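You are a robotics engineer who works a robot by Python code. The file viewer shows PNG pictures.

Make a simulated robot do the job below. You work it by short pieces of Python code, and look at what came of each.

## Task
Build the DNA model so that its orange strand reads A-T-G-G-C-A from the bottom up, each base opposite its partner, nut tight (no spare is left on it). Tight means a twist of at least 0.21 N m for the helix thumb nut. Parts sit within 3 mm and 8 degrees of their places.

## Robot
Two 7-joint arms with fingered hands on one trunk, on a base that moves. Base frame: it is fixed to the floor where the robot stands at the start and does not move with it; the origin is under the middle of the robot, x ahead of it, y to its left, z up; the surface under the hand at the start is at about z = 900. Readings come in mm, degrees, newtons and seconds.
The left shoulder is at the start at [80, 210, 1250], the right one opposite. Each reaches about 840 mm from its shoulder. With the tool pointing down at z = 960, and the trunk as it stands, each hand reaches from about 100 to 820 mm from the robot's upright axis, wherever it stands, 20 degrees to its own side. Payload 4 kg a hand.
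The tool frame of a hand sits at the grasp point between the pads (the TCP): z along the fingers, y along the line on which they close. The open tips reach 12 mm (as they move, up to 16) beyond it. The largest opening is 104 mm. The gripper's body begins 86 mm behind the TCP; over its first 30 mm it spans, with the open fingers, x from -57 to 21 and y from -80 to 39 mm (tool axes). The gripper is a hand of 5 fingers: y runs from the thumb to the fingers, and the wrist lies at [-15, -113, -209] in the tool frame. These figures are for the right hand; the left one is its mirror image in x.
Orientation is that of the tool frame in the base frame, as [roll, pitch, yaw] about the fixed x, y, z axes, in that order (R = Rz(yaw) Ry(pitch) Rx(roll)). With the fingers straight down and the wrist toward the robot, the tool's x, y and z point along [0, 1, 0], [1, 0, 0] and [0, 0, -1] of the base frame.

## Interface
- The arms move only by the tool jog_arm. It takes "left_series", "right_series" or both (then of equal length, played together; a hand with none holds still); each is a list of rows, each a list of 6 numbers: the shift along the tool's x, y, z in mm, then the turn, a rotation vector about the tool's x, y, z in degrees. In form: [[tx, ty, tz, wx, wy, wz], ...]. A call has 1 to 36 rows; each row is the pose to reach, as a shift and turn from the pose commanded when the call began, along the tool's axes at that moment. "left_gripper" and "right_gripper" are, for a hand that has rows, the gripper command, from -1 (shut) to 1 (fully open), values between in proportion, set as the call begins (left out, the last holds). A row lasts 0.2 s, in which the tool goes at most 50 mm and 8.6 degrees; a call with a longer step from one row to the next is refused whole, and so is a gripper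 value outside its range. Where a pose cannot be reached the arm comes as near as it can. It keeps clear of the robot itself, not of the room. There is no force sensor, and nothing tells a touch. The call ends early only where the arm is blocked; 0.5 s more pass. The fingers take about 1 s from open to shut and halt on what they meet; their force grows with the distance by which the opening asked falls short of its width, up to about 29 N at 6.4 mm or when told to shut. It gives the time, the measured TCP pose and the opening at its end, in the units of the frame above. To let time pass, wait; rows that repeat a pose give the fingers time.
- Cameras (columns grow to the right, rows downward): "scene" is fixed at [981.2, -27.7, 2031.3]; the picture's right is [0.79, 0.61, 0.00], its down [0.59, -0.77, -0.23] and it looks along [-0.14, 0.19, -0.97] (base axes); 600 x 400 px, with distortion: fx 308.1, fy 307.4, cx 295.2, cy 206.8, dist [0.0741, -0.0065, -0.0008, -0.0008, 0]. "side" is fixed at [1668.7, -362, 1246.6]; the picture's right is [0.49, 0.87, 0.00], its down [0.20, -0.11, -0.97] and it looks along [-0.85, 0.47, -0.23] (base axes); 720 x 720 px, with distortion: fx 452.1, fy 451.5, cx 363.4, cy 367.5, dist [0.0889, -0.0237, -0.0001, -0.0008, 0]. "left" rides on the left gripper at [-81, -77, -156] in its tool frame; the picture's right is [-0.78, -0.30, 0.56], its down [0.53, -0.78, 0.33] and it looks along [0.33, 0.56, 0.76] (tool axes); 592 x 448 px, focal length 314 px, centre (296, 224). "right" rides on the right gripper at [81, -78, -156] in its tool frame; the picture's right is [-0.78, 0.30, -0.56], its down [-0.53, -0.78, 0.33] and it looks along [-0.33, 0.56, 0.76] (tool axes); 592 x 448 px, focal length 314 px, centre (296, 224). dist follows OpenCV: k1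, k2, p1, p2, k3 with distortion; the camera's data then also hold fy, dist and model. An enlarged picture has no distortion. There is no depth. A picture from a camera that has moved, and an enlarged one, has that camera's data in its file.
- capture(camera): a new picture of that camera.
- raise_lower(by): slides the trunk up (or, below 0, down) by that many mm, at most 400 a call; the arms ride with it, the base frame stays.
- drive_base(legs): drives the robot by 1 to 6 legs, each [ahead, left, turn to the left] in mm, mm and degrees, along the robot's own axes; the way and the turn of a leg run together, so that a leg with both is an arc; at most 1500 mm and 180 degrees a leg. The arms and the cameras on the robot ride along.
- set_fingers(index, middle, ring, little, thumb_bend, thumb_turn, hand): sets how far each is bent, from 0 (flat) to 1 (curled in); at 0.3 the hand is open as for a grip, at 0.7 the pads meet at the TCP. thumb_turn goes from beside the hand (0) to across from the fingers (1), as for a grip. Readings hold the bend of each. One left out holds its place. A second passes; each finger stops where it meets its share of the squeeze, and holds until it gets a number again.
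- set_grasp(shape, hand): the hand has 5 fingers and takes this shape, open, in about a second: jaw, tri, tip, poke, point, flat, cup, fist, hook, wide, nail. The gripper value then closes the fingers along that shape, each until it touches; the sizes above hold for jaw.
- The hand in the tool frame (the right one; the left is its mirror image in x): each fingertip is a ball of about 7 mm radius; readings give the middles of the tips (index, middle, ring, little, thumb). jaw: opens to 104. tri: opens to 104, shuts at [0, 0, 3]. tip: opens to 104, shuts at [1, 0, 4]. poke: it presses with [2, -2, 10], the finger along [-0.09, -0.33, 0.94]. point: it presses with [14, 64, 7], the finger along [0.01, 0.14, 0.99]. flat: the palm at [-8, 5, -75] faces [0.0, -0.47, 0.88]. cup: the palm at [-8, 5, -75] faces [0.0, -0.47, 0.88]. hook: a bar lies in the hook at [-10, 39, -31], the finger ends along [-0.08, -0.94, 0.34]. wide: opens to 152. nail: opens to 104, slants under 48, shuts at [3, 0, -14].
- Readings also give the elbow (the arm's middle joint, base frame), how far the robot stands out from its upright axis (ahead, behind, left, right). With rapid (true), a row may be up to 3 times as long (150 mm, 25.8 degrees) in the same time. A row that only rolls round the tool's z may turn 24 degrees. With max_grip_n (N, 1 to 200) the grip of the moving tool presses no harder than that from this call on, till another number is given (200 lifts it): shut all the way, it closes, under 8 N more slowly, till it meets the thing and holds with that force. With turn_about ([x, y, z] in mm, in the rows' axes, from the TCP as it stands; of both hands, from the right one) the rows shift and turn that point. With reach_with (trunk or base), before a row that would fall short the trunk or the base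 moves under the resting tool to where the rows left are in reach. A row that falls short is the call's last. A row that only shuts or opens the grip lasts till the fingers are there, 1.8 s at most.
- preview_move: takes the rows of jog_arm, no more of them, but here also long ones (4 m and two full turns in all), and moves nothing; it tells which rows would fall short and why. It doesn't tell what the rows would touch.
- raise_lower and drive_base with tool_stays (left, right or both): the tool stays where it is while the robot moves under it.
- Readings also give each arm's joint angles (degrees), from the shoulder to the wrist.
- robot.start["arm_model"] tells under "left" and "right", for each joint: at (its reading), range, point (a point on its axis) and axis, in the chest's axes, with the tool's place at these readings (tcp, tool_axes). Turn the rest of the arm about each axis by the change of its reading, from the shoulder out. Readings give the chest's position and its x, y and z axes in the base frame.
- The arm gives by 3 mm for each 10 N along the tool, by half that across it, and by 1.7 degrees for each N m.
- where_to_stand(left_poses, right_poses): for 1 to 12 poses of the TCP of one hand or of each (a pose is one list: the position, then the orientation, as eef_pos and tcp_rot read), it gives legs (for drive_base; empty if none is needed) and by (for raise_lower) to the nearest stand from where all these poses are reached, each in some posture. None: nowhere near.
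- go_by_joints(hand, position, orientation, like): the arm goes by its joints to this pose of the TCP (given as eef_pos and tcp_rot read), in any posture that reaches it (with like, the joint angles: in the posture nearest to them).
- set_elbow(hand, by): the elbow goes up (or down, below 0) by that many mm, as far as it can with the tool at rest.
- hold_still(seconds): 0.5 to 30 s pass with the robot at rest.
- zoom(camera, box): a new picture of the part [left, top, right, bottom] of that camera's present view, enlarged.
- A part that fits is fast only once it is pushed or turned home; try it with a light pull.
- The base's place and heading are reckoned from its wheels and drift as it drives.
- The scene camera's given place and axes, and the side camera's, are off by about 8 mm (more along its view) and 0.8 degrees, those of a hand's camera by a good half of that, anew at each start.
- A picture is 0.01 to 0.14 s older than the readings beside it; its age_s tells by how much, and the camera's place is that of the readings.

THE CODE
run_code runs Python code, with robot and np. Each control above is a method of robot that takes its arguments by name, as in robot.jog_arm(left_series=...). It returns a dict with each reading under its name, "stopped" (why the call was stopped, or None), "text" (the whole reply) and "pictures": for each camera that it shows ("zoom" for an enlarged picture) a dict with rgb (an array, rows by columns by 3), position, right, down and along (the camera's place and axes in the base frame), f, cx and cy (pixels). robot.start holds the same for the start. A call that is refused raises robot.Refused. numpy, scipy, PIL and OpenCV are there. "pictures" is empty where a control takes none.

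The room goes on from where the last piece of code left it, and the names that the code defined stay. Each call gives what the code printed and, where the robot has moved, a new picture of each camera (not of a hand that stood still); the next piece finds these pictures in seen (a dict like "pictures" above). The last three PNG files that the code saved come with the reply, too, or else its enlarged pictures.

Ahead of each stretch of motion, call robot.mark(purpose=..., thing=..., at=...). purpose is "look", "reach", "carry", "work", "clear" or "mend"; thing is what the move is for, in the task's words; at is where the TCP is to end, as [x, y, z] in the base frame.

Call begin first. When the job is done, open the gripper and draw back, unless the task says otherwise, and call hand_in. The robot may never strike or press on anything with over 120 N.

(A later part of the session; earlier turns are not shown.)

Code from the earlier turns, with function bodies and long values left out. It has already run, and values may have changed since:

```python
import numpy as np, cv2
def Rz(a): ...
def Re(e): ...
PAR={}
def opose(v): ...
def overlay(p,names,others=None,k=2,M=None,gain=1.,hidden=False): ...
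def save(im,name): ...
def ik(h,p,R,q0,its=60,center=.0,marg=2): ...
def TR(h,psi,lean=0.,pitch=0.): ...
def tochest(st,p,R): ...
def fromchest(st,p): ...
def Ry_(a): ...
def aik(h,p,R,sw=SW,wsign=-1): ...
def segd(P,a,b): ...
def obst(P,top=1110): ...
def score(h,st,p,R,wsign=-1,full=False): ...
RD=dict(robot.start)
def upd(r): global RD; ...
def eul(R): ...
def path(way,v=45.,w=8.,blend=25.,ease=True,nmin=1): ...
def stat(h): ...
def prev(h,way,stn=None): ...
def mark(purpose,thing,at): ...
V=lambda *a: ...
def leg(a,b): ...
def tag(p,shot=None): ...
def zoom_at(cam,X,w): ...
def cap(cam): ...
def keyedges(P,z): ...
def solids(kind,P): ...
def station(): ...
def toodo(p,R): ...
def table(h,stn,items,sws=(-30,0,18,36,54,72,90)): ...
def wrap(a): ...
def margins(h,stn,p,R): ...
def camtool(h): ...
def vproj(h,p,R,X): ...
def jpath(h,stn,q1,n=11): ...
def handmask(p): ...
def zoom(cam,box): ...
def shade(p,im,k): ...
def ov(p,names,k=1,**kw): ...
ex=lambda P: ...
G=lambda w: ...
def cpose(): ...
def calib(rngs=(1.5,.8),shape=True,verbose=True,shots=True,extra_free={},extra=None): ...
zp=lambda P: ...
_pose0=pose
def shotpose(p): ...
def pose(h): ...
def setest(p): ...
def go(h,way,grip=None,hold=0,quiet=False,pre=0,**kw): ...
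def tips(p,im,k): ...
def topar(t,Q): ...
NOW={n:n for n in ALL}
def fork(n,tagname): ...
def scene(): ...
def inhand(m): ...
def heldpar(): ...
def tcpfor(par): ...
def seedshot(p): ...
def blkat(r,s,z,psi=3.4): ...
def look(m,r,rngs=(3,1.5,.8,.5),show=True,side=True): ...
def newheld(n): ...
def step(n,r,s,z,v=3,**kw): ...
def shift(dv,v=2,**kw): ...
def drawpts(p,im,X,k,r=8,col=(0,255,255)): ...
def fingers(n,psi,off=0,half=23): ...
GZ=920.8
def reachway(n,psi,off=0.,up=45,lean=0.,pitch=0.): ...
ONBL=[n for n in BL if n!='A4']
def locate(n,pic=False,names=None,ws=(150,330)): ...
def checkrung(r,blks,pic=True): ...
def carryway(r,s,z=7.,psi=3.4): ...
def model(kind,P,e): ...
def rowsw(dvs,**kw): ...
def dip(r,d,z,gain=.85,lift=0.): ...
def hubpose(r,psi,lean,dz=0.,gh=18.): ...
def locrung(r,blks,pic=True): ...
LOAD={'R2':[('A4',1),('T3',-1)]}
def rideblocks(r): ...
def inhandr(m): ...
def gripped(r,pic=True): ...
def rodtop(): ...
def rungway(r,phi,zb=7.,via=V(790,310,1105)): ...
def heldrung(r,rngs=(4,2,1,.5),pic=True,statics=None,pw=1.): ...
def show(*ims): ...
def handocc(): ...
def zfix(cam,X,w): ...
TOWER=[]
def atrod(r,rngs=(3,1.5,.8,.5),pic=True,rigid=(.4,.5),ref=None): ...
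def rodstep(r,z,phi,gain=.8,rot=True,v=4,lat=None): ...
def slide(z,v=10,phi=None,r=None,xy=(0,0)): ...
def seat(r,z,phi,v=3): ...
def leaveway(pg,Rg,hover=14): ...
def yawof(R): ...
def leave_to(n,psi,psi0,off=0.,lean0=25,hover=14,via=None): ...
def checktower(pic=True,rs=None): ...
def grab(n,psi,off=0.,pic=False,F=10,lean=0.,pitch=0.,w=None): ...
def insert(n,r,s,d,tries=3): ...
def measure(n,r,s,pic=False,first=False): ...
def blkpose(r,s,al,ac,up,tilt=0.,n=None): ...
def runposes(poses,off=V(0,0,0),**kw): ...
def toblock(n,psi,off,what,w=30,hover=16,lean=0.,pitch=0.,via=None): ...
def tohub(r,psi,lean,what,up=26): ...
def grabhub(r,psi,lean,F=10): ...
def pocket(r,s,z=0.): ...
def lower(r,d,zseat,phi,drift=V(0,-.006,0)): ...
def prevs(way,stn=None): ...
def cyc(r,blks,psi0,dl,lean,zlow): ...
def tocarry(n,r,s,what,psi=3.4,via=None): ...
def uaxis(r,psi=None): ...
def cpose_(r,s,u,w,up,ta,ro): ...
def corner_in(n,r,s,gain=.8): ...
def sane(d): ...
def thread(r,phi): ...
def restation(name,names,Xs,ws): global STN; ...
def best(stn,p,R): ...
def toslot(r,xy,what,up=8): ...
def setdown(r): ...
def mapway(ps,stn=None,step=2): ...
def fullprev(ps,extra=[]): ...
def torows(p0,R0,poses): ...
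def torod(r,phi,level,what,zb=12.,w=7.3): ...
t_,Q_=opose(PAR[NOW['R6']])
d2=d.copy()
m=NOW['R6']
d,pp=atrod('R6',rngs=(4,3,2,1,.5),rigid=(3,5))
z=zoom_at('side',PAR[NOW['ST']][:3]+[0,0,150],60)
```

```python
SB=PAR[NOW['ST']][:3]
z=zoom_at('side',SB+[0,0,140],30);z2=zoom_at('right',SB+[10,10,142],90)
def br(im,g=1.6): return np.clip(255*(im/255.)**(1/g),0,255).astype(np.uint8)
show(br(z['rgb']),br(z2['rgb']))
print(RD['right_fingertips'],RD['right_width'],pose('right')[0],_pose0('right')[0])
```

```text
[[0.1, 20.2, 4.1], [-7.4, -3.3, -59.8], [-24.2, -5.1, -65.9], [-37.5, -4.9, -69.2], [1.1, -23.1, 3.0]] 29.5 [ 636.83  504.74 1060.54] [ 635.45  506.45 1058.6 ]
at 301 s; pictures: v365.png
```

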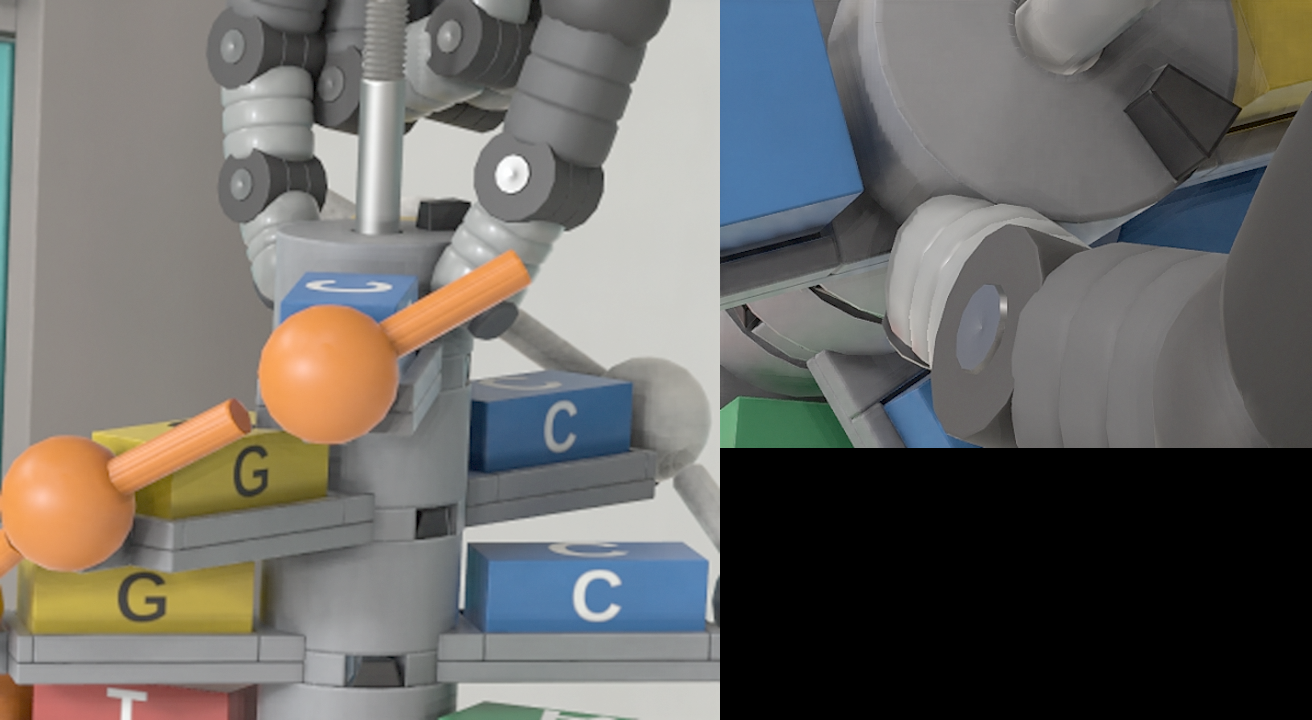

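```python
p0,R0=pose('right');xi=R0[:,0].copy();xi[2]=0;xi/=np.linalg.norm(xi)
psi=PAR['A2'][3]-90;off=0
pg=V(*PAR['A2'][:2],GZ)+Rz(psi+90)@V(off,0,0);Rg=TR('right',psi)
p1=p0+[0,0,26]-xi*5;p2=p0-xi*12+[0,0,80]
W=[(p1,R0,15),(p2,R0,32),(V(750,390,1130),TR('right',110,10)),(V(815,170,1030),TR('right',25,0)),(pg+[0,0,55],Rg),(pg+[0,0,18],Rg,20)]
ps1=path([(p0,R0)]+W,w=8.4);print(len(ps1))
t=fullprev(ps1[1::2],[(pg,Rg)]);print(t)
print(' '*30,' '.join('%4d'%s for s in range(-60,151,15)));mapway(ps1,step=3)
cap('scene');z=zoom_at('scene',V(690,20,915),70);im=overlay(z,[NOW[q] for q in ONBL]+['N'],k=1,gain=1.3);show(drawpts(z,im,fingers('A2',psi,off,21),1))
```

```text
32
right hand would fall short: row 14, 15, 16, 17 (row 14: joint 1, 3 at its end (1 is at the shoulder); short by 5.0 mm and 1.0 degrees; another posture of the arm reaches the last pose; with reach_with the robot looks for a place from which the rows are in reach)
                                -60  -45  -30  -15    0   15   30   45   60   75   90  105  120  135  150
 0 [ 637  506 1065] psi-172 |  -11  -16  -17  -17  -16  -13   -8   -4    2    7   13   17   20    9   -7 | q4 45
 3 [ 636  514 1127] psi-172 |  -18  -22  -24  -24  -22  -19  -13   -9   -1    2    9   13   17    7   -8 | q4 47
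 6 [ 667  482 1138] psi 166 |  -20  -25  -26  -24  -21  -17   -9   -3    5   11   19   24   13    2  -14 | q4 60
 9 [ 703  442 1134] psi 141 |  -18  -23  -24  -21  -16  -11   -1    5   16   23   33   29   12    0  -12 | q4 73
12 [ 739  402 1131] psi 117 |  -15  -19  -19  -15  -10   -3    7   15   27   34   39   31   12   -1   -7 | q4 83
15 [ 763  345 1110] psi  92 |   -9  -13  -13   -8   -3    3   15   23   36   45   41   32   20    3   -2 | q4 96
18 [ 782  282 1081] psi  68 |    0   -3   -2    1    6   12   23   30   27   27   29   32   21   14    0 | q4 106
21 [ 801  219 1052] psi  43 |   14   11   11   14   18   23   13   10   11   12   17   21   20   11   -2 | q4 112
24 [ 799  146 1023] psi  21 |   27   25   26   28  -32  -23  -16  -12   -6   -2    4    9   13    6   -6 | q4 115
27 [728  41 990] psi   4 |   24   24   20    0  -33  -46  -68  -57  -44  -37  -27  -20   -8    0  -11 | q4 118
30 [697  -5 945] psi  -2 |   18   17   13   -6  -33  -26  -58  -71  -59  -51  -39  -32  -20  -11  -14 | q4 111
at 301 s; pictures: scene, side, v366.png
```

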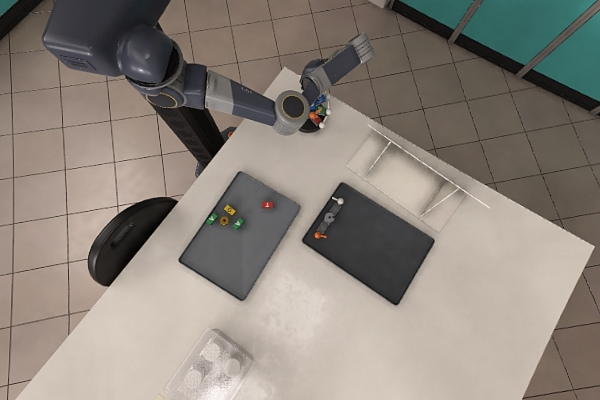

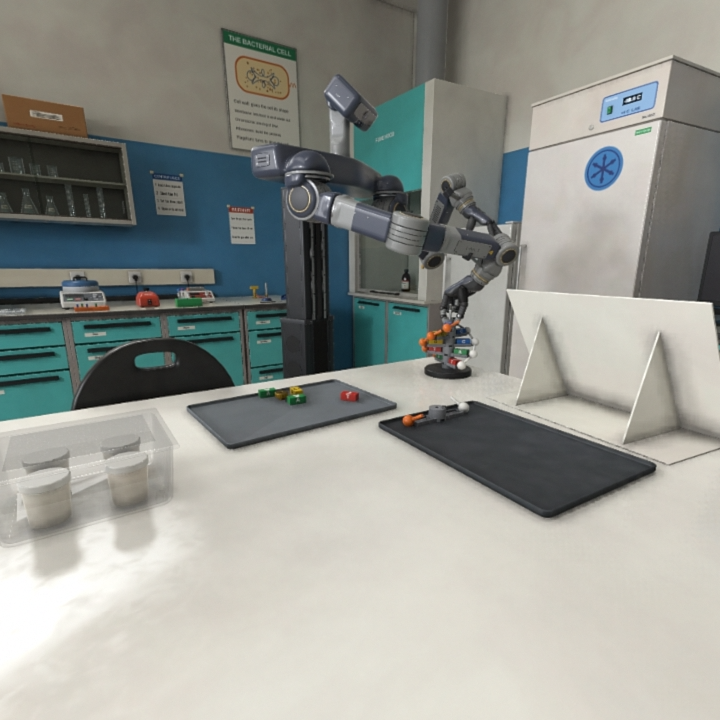

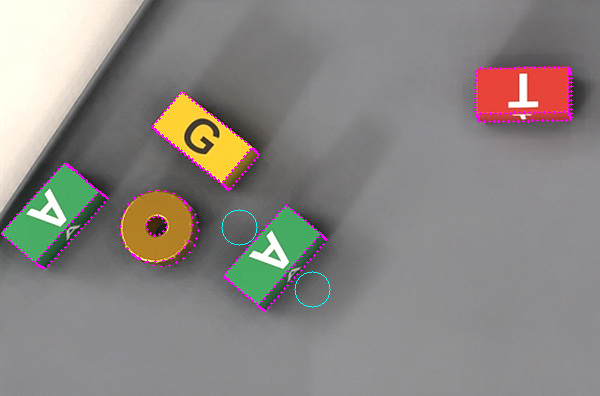

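```python
psiT=PAR['T1'][3]-90;pgT=V(*PAR['T1'][:2],GZ)+Rz(psiT+90)@V(-2,0,0);RgT=TR('right',psiT)
WT=[(p1,R0,15),(p2,R0,32),(V(750,400,1130),TR('right',110,10)),(V(835,235,1020),TR('right',-15,0)),(pgT+[0,0,55],RgT),(pgT+[0,0,18],RgT,20)]
psT=path([(p0,R0)]+WT,w=8.4);print(len(psT),fullprev(psT[1::2],[(pgT,RgT)]))
Rp=TR('right',3.4);pk=pocket('R1',-1)+[0,0,16];pk2=pocket('R1',1)+[0,0,16]
seq=[w[:2] for w in WT]+[(pgT,RgT),(pgT+[0,0,50],RgT),(pk+[0,0,50],Rp),(pk,Rp),(pk+[0,0,45],Rp),(pg+[0,0,48],Rg),(pg,Rg),(pg+[0,0,50],Rg),(pk2+[0,0,50],Rp),(pk2,Rp)]
print(prevs(seq))
for via in (V(860,150,1010),V(880,100,1000),V(850,60,990)):
    W=[(p1,R0,15),(p2,R0,32),(V(750,400,1130),TR('right',110,10)),(via,TR('right',5,0)),(pg+[0,0,55],Rg),(pg+[0,0,18],Rg,20)]
    ps1=path([(p0,R0)]+W,w=8.4);print(via,len(ps1),fullprev(ps1[1::2],[(pg,Rg)])[:120])
```

```text
36 every row is in reach
right hand would fall short: row 12, 13, 14, 15 (row 12: joint 1, 3 at its end (1 is at the shoulder); short by 58.0 mm and 1.0 degrees; another posture of the arm reaches the last pose; with reach_with the robot looks for a place from which the rows are in reach)
[ 860.  150. 1010.] 34 right hand would fall short: row 16, 17, 18 (row 16: joint 1, 3 at its end (1 is at the shoulder); short by 56.0 mm and 
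[ 880.  100. 1000.] 34 every row is in reach
[850.  60. 990.] 33 every row is in reach
at 301 s; pictures: scene, side
```

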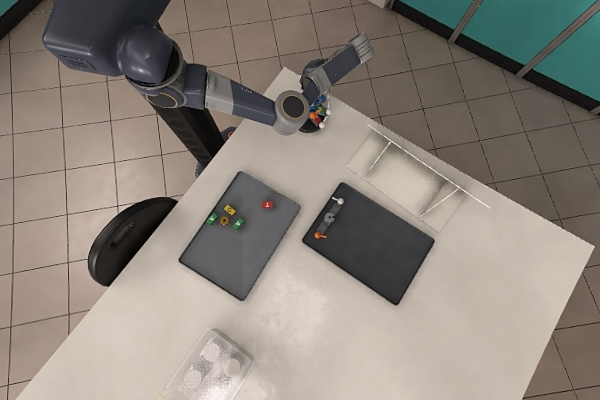

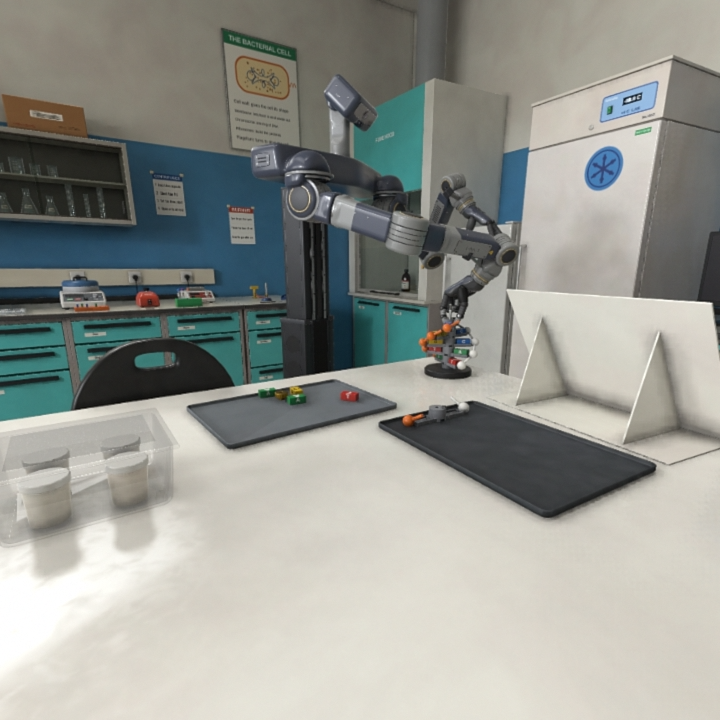

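```python
W=[(p1,R0,15),(p2,R0,32),(V(750,400,1130),TR('right',110,10)),(V(850,60,990),TR('right',5,0)),(pg+[0,0,55],Rg),(pg+[0,0,19],Rg,20)]
ps1=path([(p0,R0)]+W,w=8.4);t=fullprev([(p0,R0)]*2+ps1,[(pg,Rg)]);print(len(ps1),t)
if t.startswith('every'):
    mark('reach','base A',pg);go('right',W,grip=G(44),pre=2,w=8.4);TOWER.append('R6')
    m=NOW['R6'];PAR[m][4:]=0;PAR[m][2]=PAR[NOW['ST']][2]+138.7;PAR[m][:2]=PAR[NOW['ST']][:2]
    cap('side');cap('scene');checktower(rs=['R5','R6']);locate('A2',True);print(pose('right')[0]-pg)
```

```text
33 every row is in reach
right t 309.8 tcp [696.14  -1.08 934.6 ] psi -2.0 w 42.8 q [ 86 -16  -5 110  29 -72 -56] elb [ 408  229 1104] chest [293.2, 293.7, 1385.9]
   rows 35 reading-target [-1.25  3.45 -5.2 ] [0.31 0.19 0.21]
stand [-0.16  0.05]
R5 off [  0.07   0.17 111.7 ] yaw 278.2 [ 0.23 -0.62] [('G2', array([0.4, 0. , 0.6])), ('C2', array([0.4, 0. , 0.5]))]
R6 off [  0.07   0.36 138.38] yaw 314.6 [-0.15  0.18] [('C1', array([-0.4, -0.3,  0.7])), ('G4', array([-0.2, -0.2,  1.1]))]
tcp true-est [-0.79 -0.46 -1.18] [-0.23  0.16 -0.13] shot [-0.36 -0.31  0.49 -0.13  0.03 -0.07] sd [0.41, 0.34, 0.23] med 0.064
[-2.04  2.99 12.62]
at 310 s; pictures: scene, right, side, v373.png, v374.png
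```

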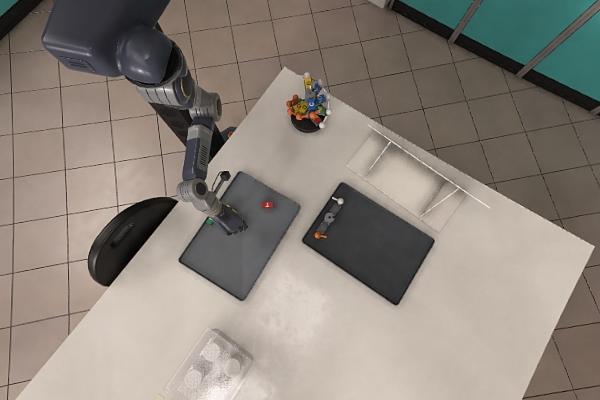

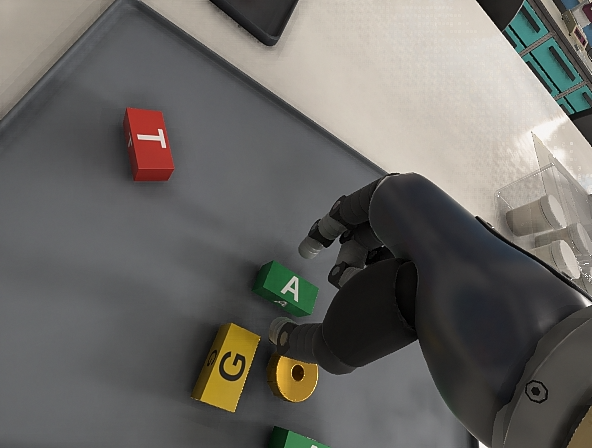

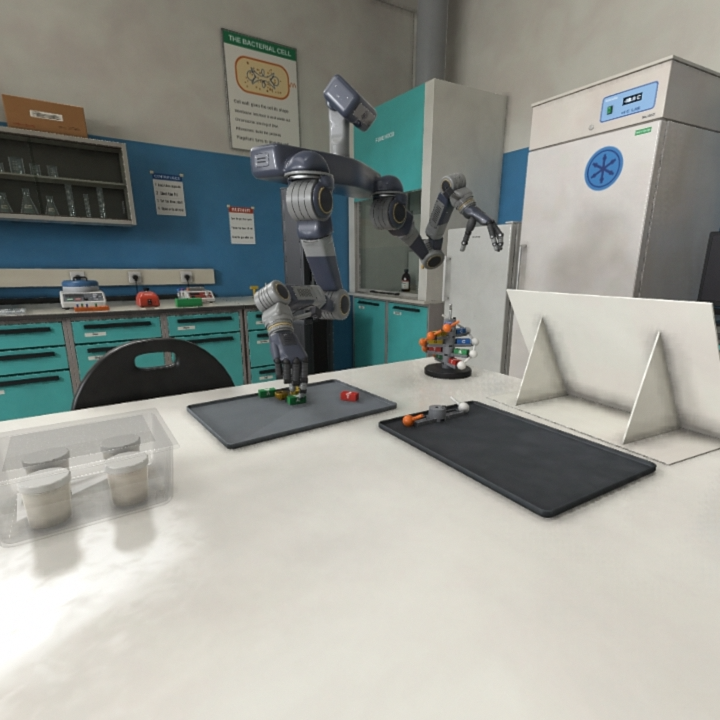

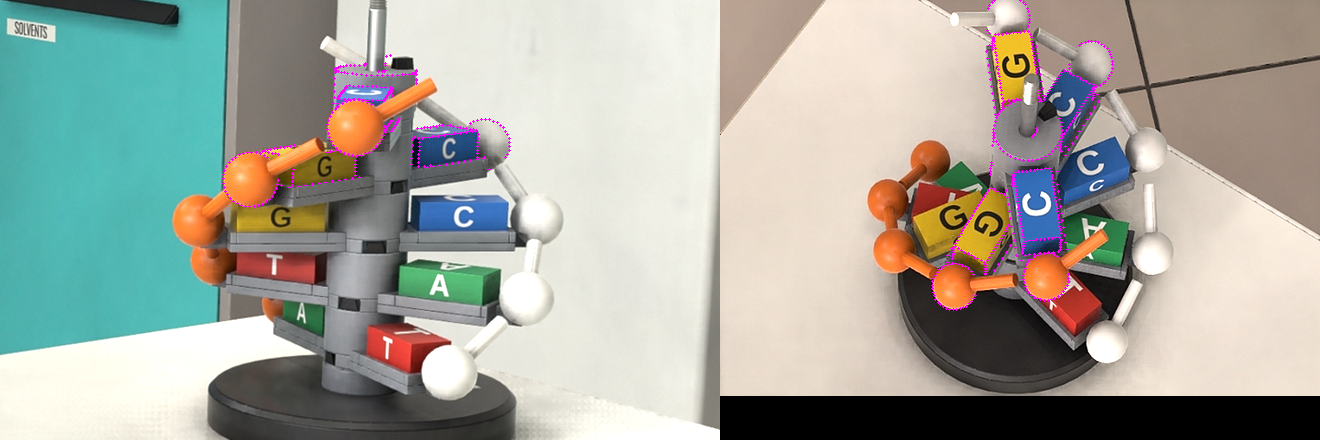

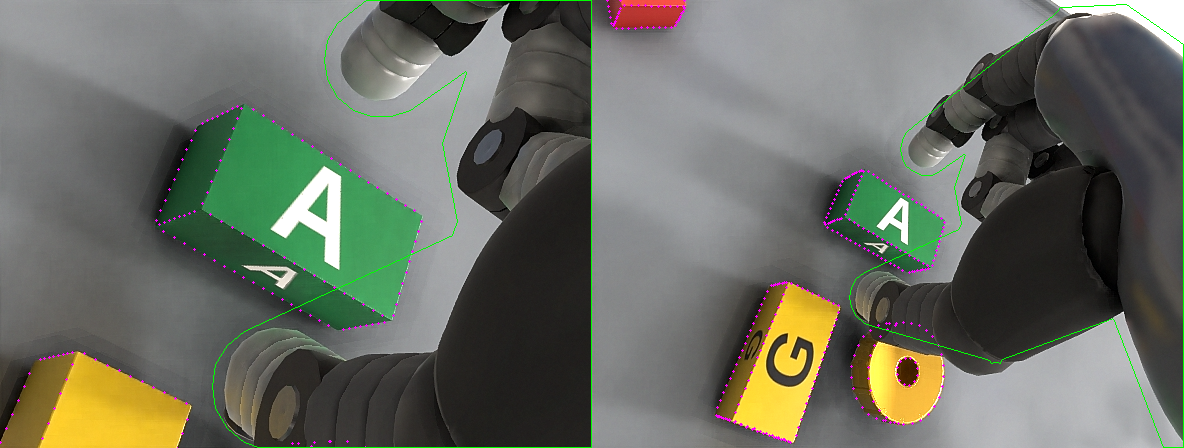

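```python
zn=zoom_at('right',PAR['N'][:3]+[0,0,10],110);NUTPICS=[zn];save(br(zn['rgb'],1.3),'a1.png')
p0,R0=pose('right')
go('right',[(V(pg[0],pg[1],p0[2]-.5),Rg)],grip=G(28),quiet=True,v=4)
ok=grab('A2',psi,0,pic=True);print(ok)
```

```text
width 17.0 [1.3, 14.2, 3.3] [-0.1, -15.9, 2.6]
base moved [0.91 0.09 0.24 1.16 0.49 0.79] tcp [ 0.88  0.21 -0.41]
in hand [-0.1   0.04 14.55] axes [-0.78  0.51 -1.02]
True
at 313 s; pictures: scene, right, side, a1.png, v376.png
```

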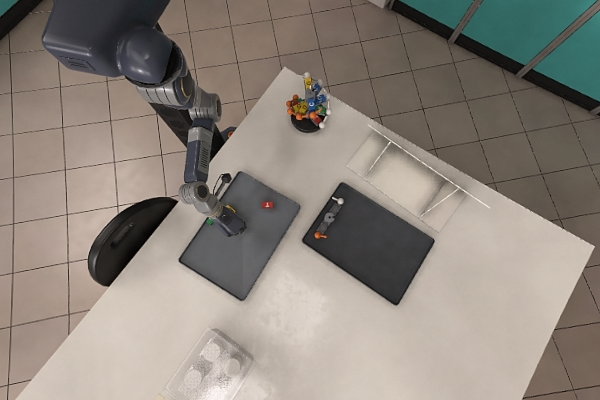

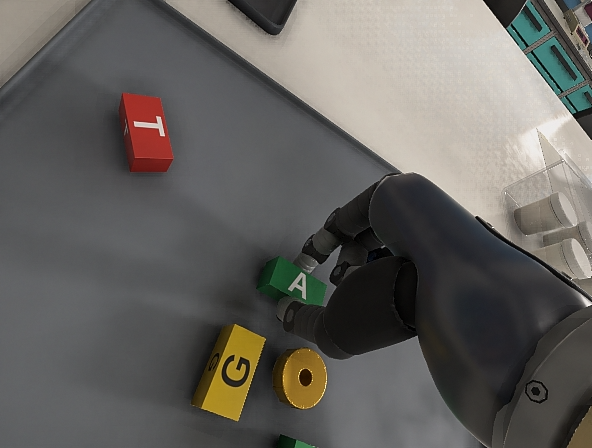

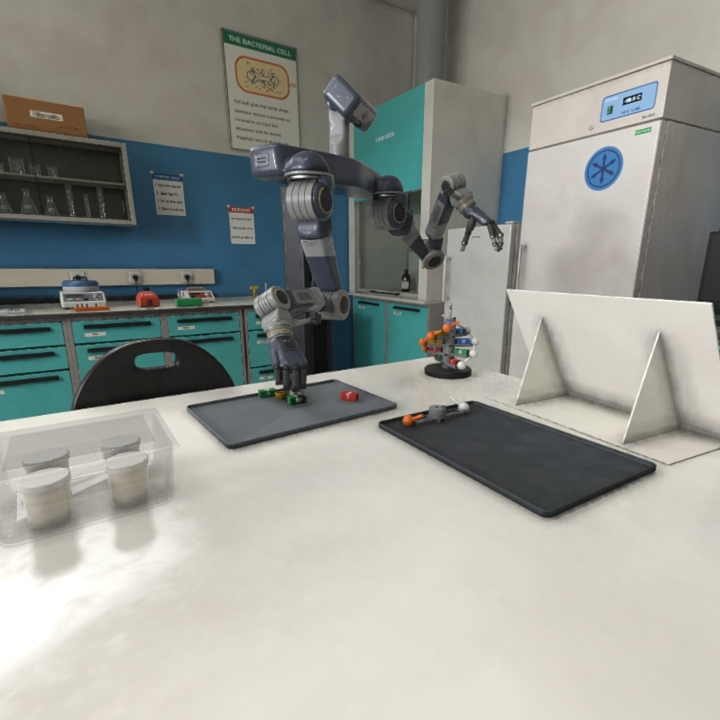

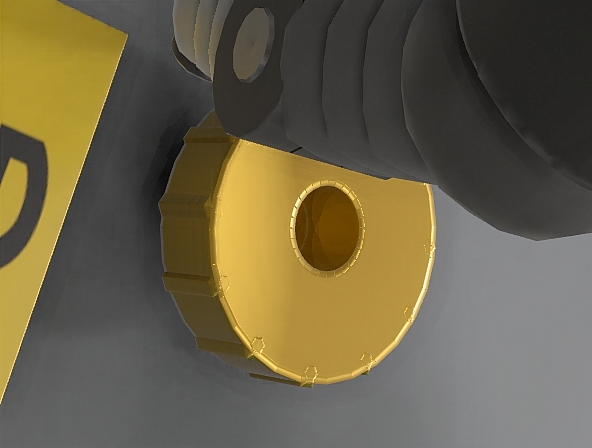

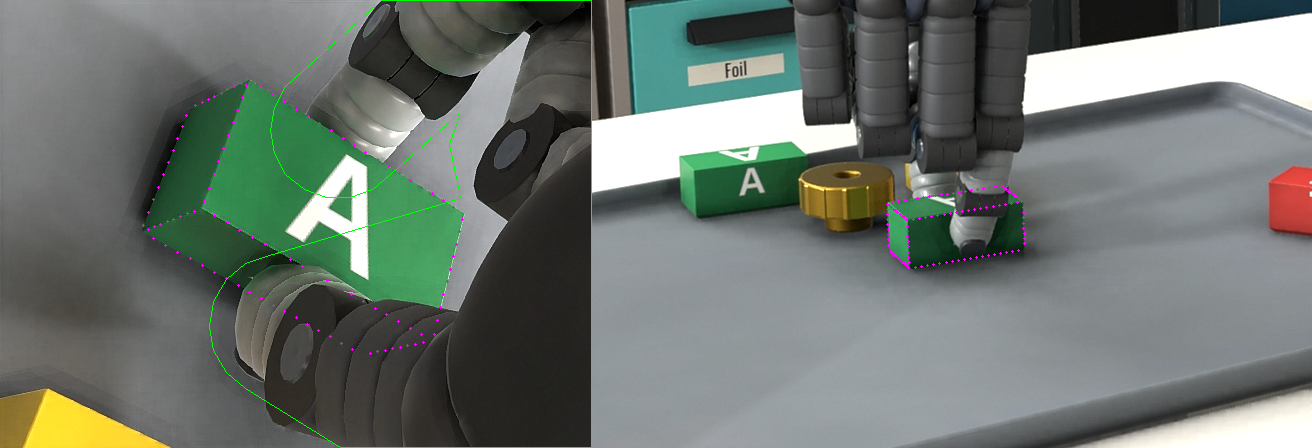

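```python
cap('right');zn=zoom_at('right',PAR['N'][:3]+[0,0,10],110);seedshot(zn);NUTPICS.append(zn)
d=tocarry('A2','R1',1,'base A to the orange side of the sixth rung');print(d,sane(d))
```

```text
right t 316.1 tcp [949.53 173.97 935.62] psi 1.7 w 14.9 q [ 58  14 -34  80  13 -47   2] elb [ 506  104 1092] chest [294.2, 291.7, 1384.7]
   rows 13 reading-target [ 1.06 -3.   -0.52] [ 0.28  0.11 -0.11]
in hand [-0.97  0.58 14.97] axes [-1.11 -0.53 -0.2 ]
tcp true-est [-0.31 -1.71 -0.2 ] rung moved [0.01 0.05 0.06] | along,across,up,top corner [ 2.8   0.61 11.66 15.05] yaw -1.14 tilt [ 6.33 -7.25] n 119 med 0.078
[[-17.32  -9.    12.45]
 [-16.79  10.75  15.05]
 [ 22.38  -9.52   8.26]
 [ 22.92  10.23  10.86]]
[ 2.8   0.61 11.66 15.05] True
at 316 s; pictures: scene, right, side, v379.png
```

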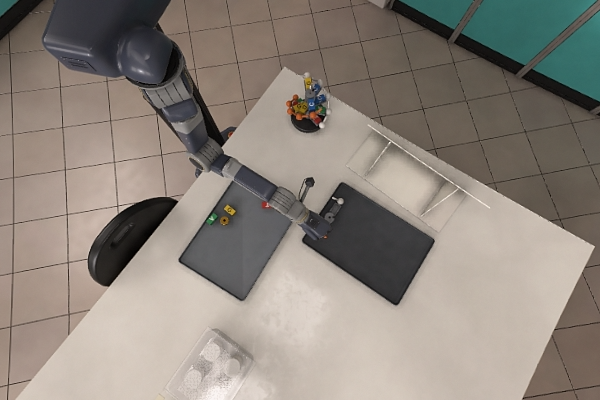

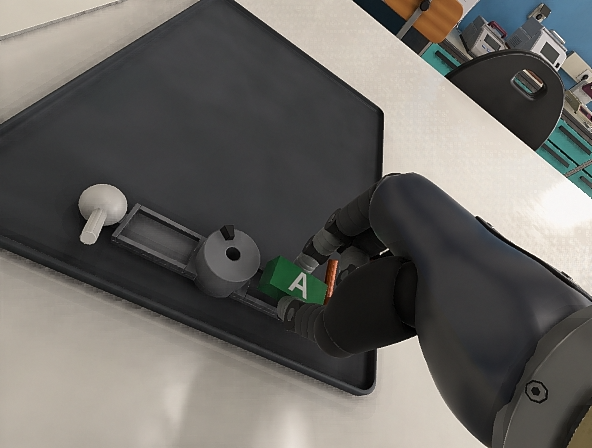

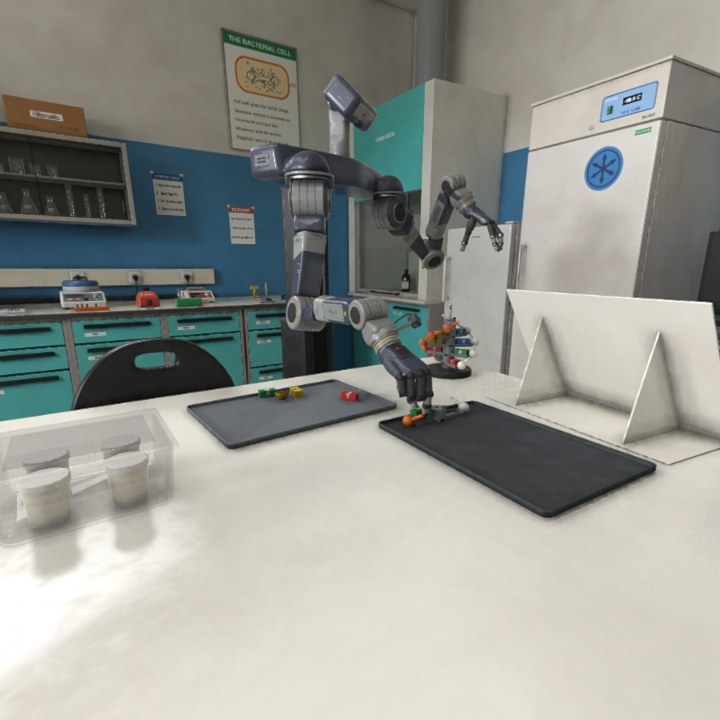

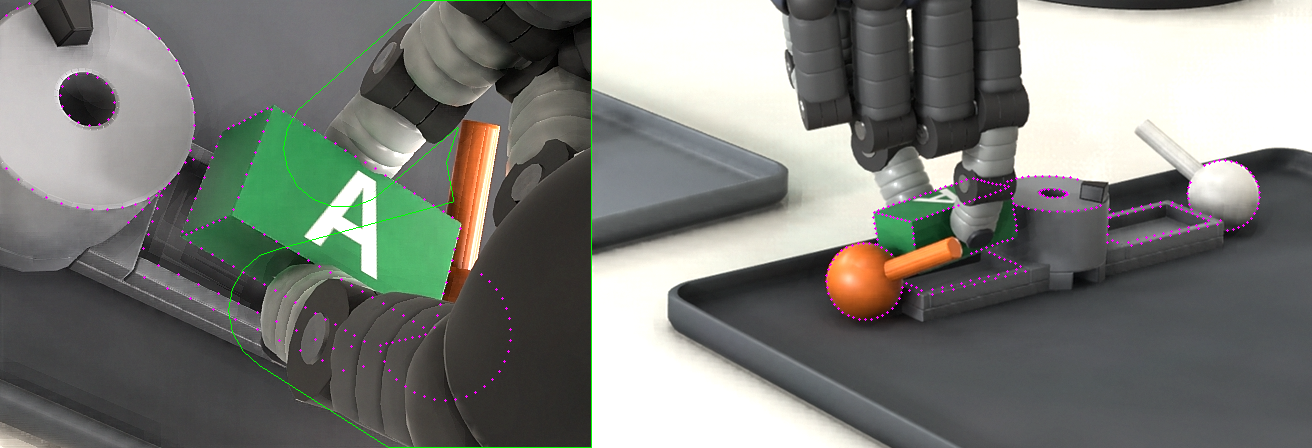

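```python
d=corner_in('A2','R1',1,gain=.85);print(d)
if d[3]<1.5:
    LOAD['R1']=[('A2',1)];psi=PAR['T1'][3]-90
    w=reachway('T1',psi,-2);p0,R0=pose('right');print(fullprev(path([(p0,R0)]+w)))
    toblock('T1',psi,-2,'base T',hover=19);print(pose('right')[0]-V(*PAR['T1'][:2],GZ))
```

```text
cmd [  0.73   2.97 -11.22] [-6.4   7.19  1.14] [52.6, 20.2, -35.8, 76.1, 7.5, -54.5, 8.0]
in hand [-1.1   0.48 14.88] axes [-1.26 -0.7  -0.34]
tcp true-est [0.09 0.14 0.14] rung moved [-0.12 -0.75 -0.06] | along,across,up,top corner [ 0.64 -0.22  0.43  0.51] yaw 0.20 tilt [-0.18  0.1 ] n 79 med 0.032
[ 0.64 -0.22  0.43  0.51]
every row is in reach
right t 321.7 tcp [735.22 115.23 939.8 ] psi -51.2 w 29.5 q [ 57 -20 -32 111 -40 -72  56] elb [ 354  191 1110] chest [294.7, 292.9, 1386.1]
   rows 14 reading-target [ 0.56 -0.86  0.2 ] [0.3  0.11 0.2 ]
tcp true-est [1.5  0.11 0.54] [ 0.09 -0.11  0.16] shot [-1.71  1.67  0.24 -0.23 -0.3  -0.01] sd [0.52, 0.45, 0.55] med 0.077
[-0.06 -1.14 19.54]
at 322 s; pictures: scene, right, side, v382.png, v383.png
```

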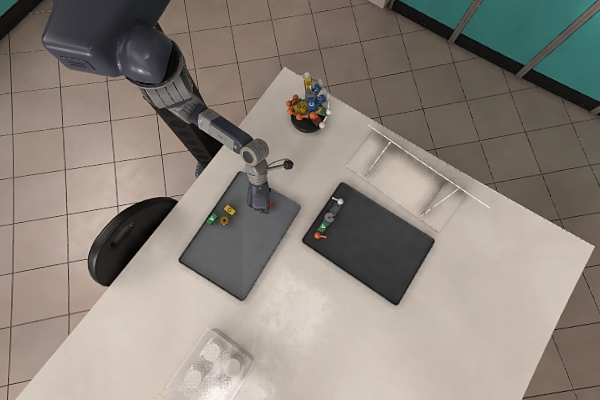

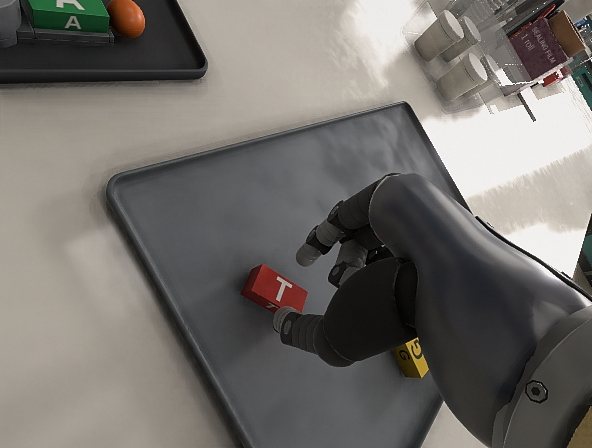

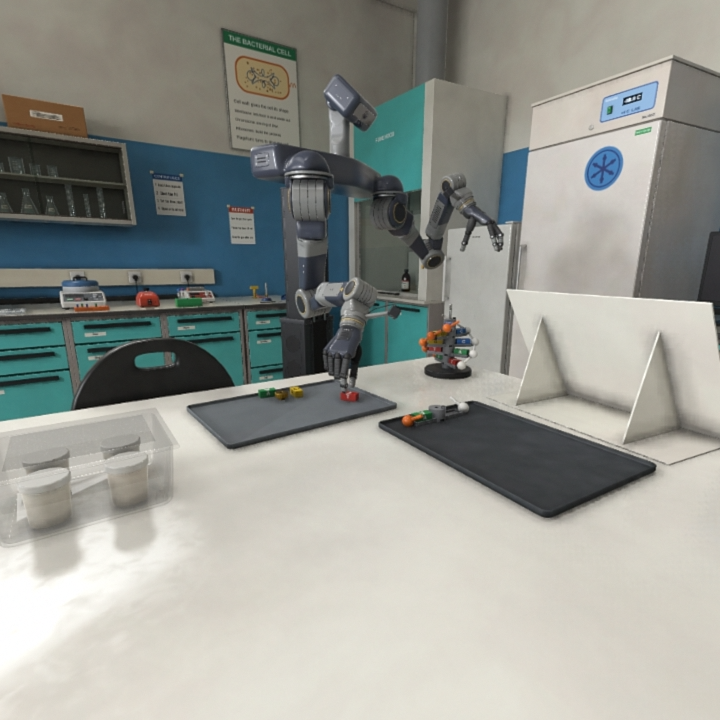

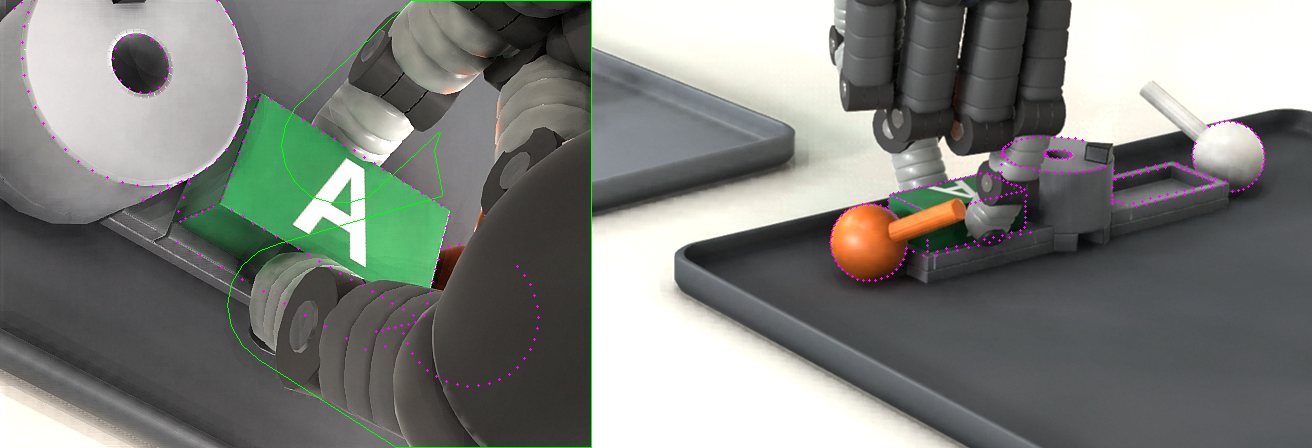

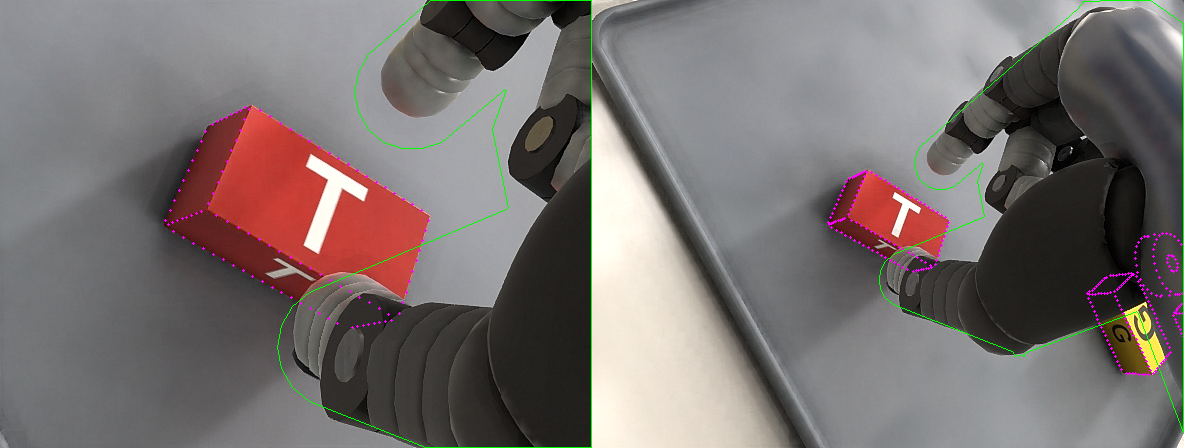

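```python
ok=grab('T1',psi,-2,pic=False);print(ok)
if ok:
    d=tocarry('T1','R1',-1,'base T to the white side of the sixth rung');print(d,sane(d))
```

```text
width 14.1 [0.3, 13.1, 4.6] [-0.4, -15.2, 2.6]
base moved [0.05 0.01 0.14 0.12 0.09 0.35] tcp [0.58 0.54 0.01]
in hand [ 1.26  0.08 15.05] axes [-0.28 -0.23 -0.11]
True
right t 327.7 tcp [944.73 254.59 935.94] psi 2.7 w 13.2 q [ 50  16 -42  80   3 -47  21] elb [ 517  104 1092] chest [293.9, 292.5, 1384.8]
   rows 13 reading-target [-2.13 -0.09 -1.24] [ 0.08  0.12 -0.03]
in hand [ 1.27  0.12 14.89] axes [-0.22 -0.89 -0.5 ]
tcp true-est [-2.85 -1.07 -2.1 ] rung moved [0.01 0.   0.04] | along,across,up,top corner [ 0.11 -2.42 10.37 13.92] yaw 0.19 tilt [ 6.79 -7.49] n 128 med 0.071
[[-19.77 -12.51  11.19]
 [-19.69   7.23  13.92]
 [ 19.91 -12.07   6.81]
 [ 20.     7.67   9.55]]
[ 0.11 -2.42 10.37 13.92] True
at 328 s; pictures: scene, right, side, v387.png
```

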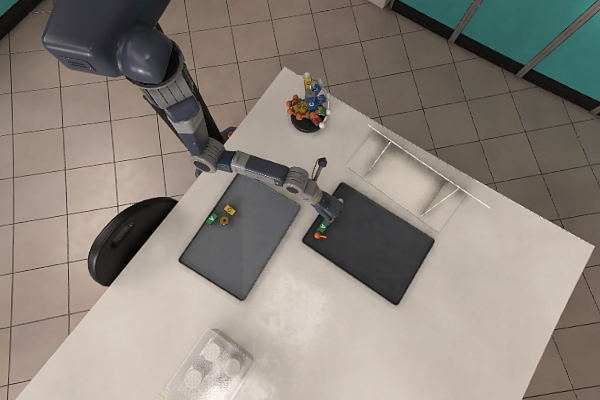

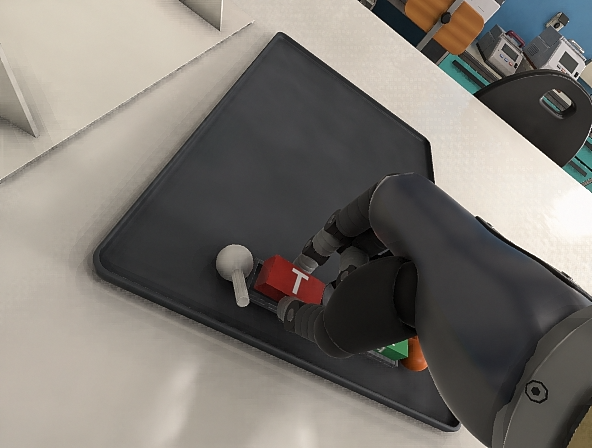

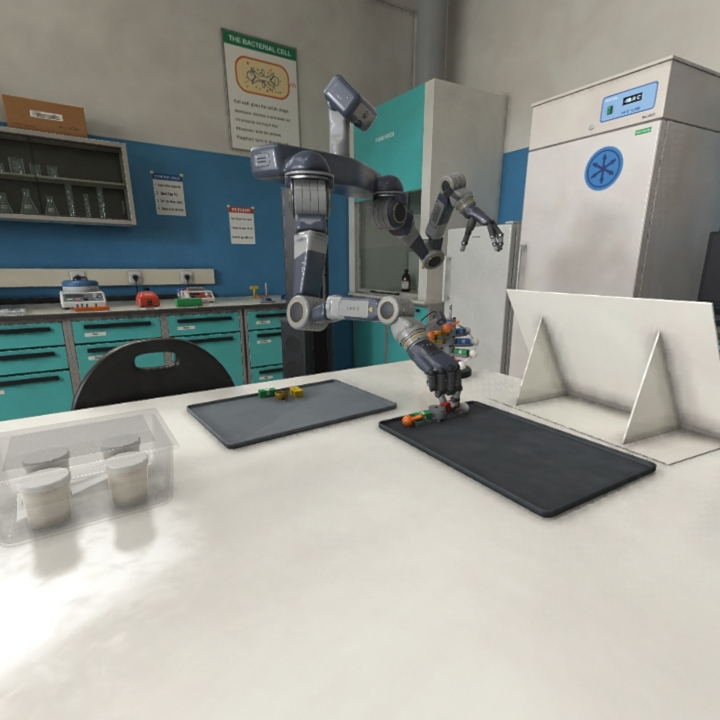

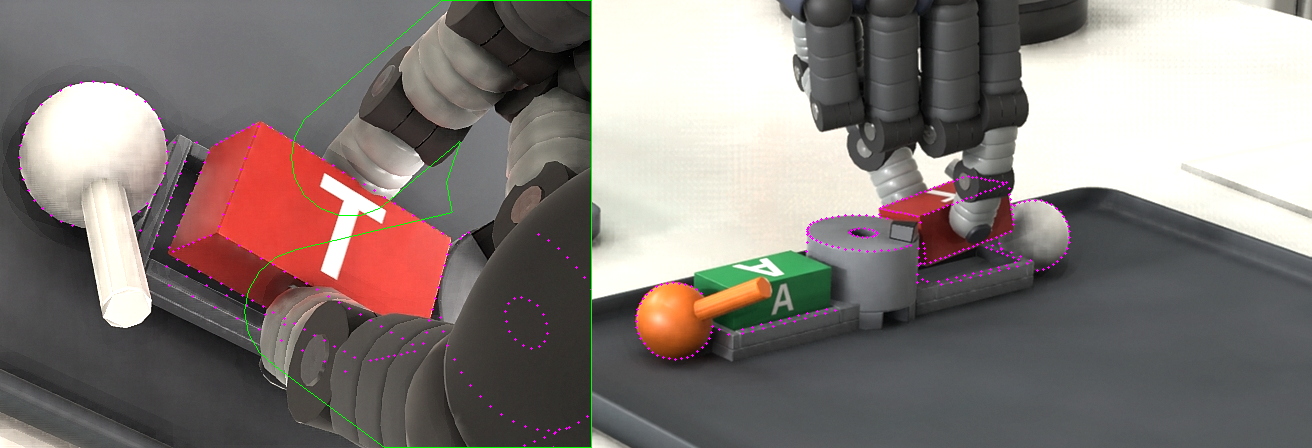

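```python
d=corner_in('T1','R1',-1,gain=.85);print(d)
if d[3]<1.5:
    LOAD['R1']=[('A2',1),('T1',-1)]
    ph,Rh=hubpose('R1',-28,12);dl=(350.8-PAR[NOW['R1']][3])%360
    Z=Rz(dl);top=PAR[NOW['ST']][:3];off_=Z@(ph-PAR[NOW['R1']][:3])
    way=[(ph,Rh),(ph+[0,0,55],Rh),(V(790,310,1125),Rz(dl*.55)@Rh),(top+off_+[25,-35,232],Rz(dl*.95)@Rh),(top+off_+[0,0,220],Z@Rh),(top+off_+[0,0,164],Z@Rh)];t=prevs(way);print(dl,t)
    print(' '*30,' '.join('%4d'%s for s in range(-60,151,15)));mapway(path(way),step=4)
    if t.startswith('every'): tohub('R1',-28,12,'sixth rung')
```

```text
cmd [ 3.49  0.96 -9.75] [-6.77  7.51 -0.19] [43.5, 23.7, -42.0, 74.2, 1.4, -57.4, 25.7]
in hand [ 1.6  -0.06 14.6 ] axes [-0.37 -0.45 -0.33]
tcp true-est [1.19 0.2  1.06] rung moved [ 0.31 -0.08 -0.27] | along,across,up,top corner [ 0.43 -0.35  1.55  1.73] yaw 0.13 tilt [0.46 0.1 ] n 85 med 0.05
[ 0.43 -0.35  1.55  1.73]
at 329 s; pictures: scene, right, side, v390.png
```

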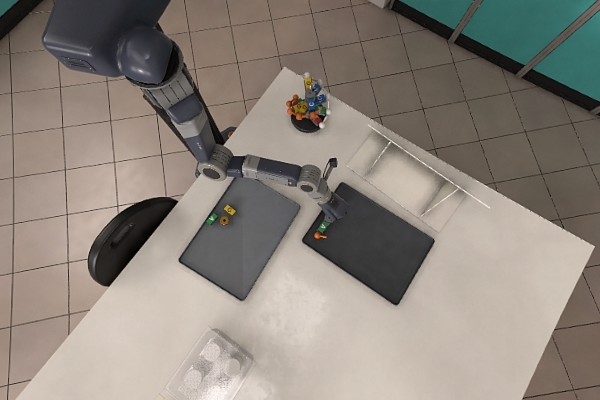

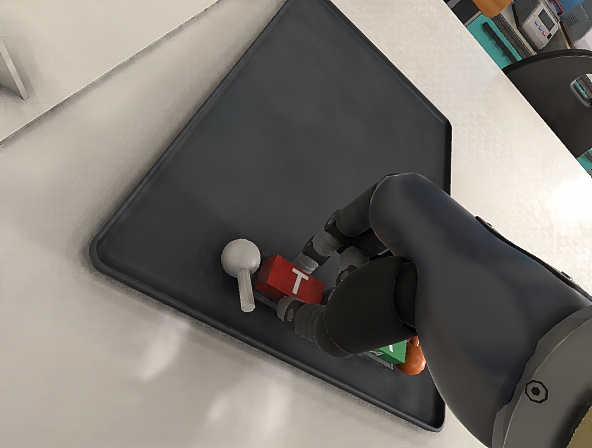

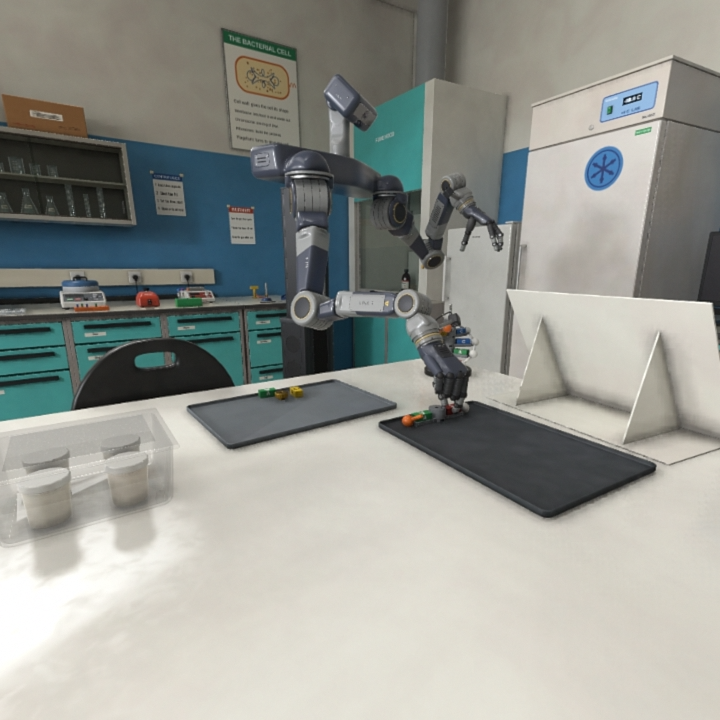

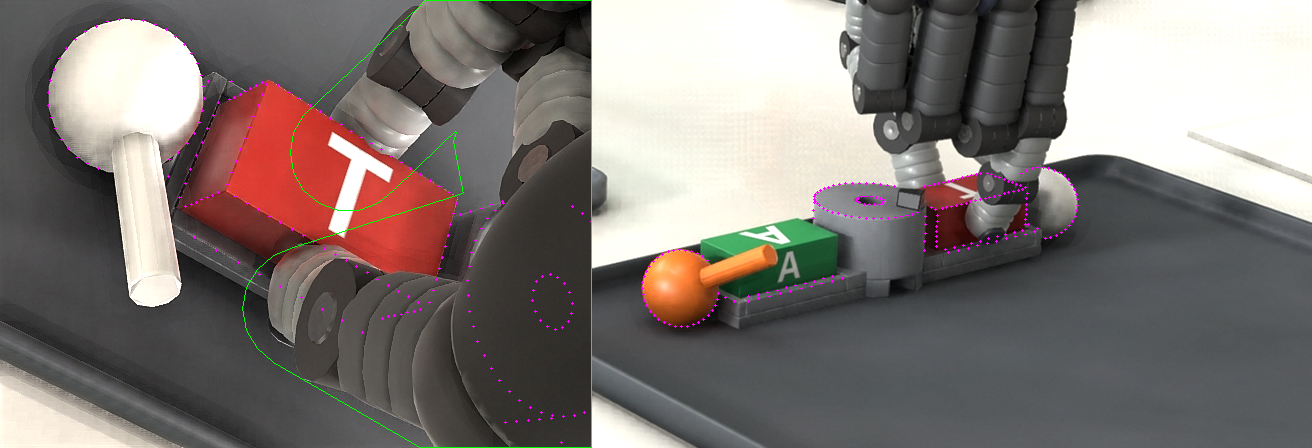

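```python
LOAD['R1']=[('A2',1),('T1',-1)]
ph,Rh=hubpose('R1',-28,12);dl=(350.8-PAR[NOW['R1']][3])%360
Z=Rz(dl);top=PAR[NOW['ST']][:3];off_=Z@(ph-PAR[NOW['R1']][:3])
way=[(ph,Rh),(ph+[0,0,55],Rh),(V(790,310,1125),Rz(dl*.55)@Rh),(top+off_+[25,-35,232],Rz(dl*.95)@Rh),(top+off_+[0,0,220],Z@Rh),(top+off_+[0,0,164],Z@Rh)];t=prevs(way);print(dl,t)
print(' '*30,' '.join('%4d'%s for s in range(-60,151,15)));mapway(path(way),step=3)
if t.startswith('every'): tohub('R1',-28,12,'sixth rung')
```

```text
77.71816280613803 every row is in reach
                                -60  -45  -30  -15    0   15   30   45   60   75   90  105  120  135  150
 0 [949 215 941] psi -27 |   54   65   61   56   54   52   48   43   41   42   34   26   14    5   -8 | q4 78
 3 [ 890  250 1034] psi -12 |   53   46   43   39   37   36   37   34   33   35   36   29   18   10   -4 | q4 101
 6 [ 802  304 1113] psi  11 |   29   23   20   18   18   20   24   28   33   34   37   31   17    8   -2 | q4 120
 9 [ 717  400 1141] psi  32 |   23   16   13   10   11   13   18   23   32   33   33   28   13    3   -8 | q4 124
12 [ 642  495 1133] psi  48 |   18   21   17   15   15   16   21   26   34   41   39   29   15    6   -5 | q4 117
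right t 333.1 tcp [948.68 215.34 946.45] psi -28.0 w 43.9 q [ 41  20 -34  80 -11 -64  56] elb [ 545  113 1097] chest [294.0, 292.4, 1384.8]
   rows 11 reading-target [0.48 0.13 1.45] [ 0.04 -0.13  0.06]
tcp true-est [0.65 0.33 0.78] rung moved [ 0.05  0.04 -0.06]
  A2 in pocket [ 0.38 -0.37  0.54] yaw 0.1 [ 0.33 -0.04]
  T1 in pocket [0.42 0.01 0.61] yaw 0.1 [-0.  -0.1]
at 333 s; pictures: scene, right, side, v392.png
```

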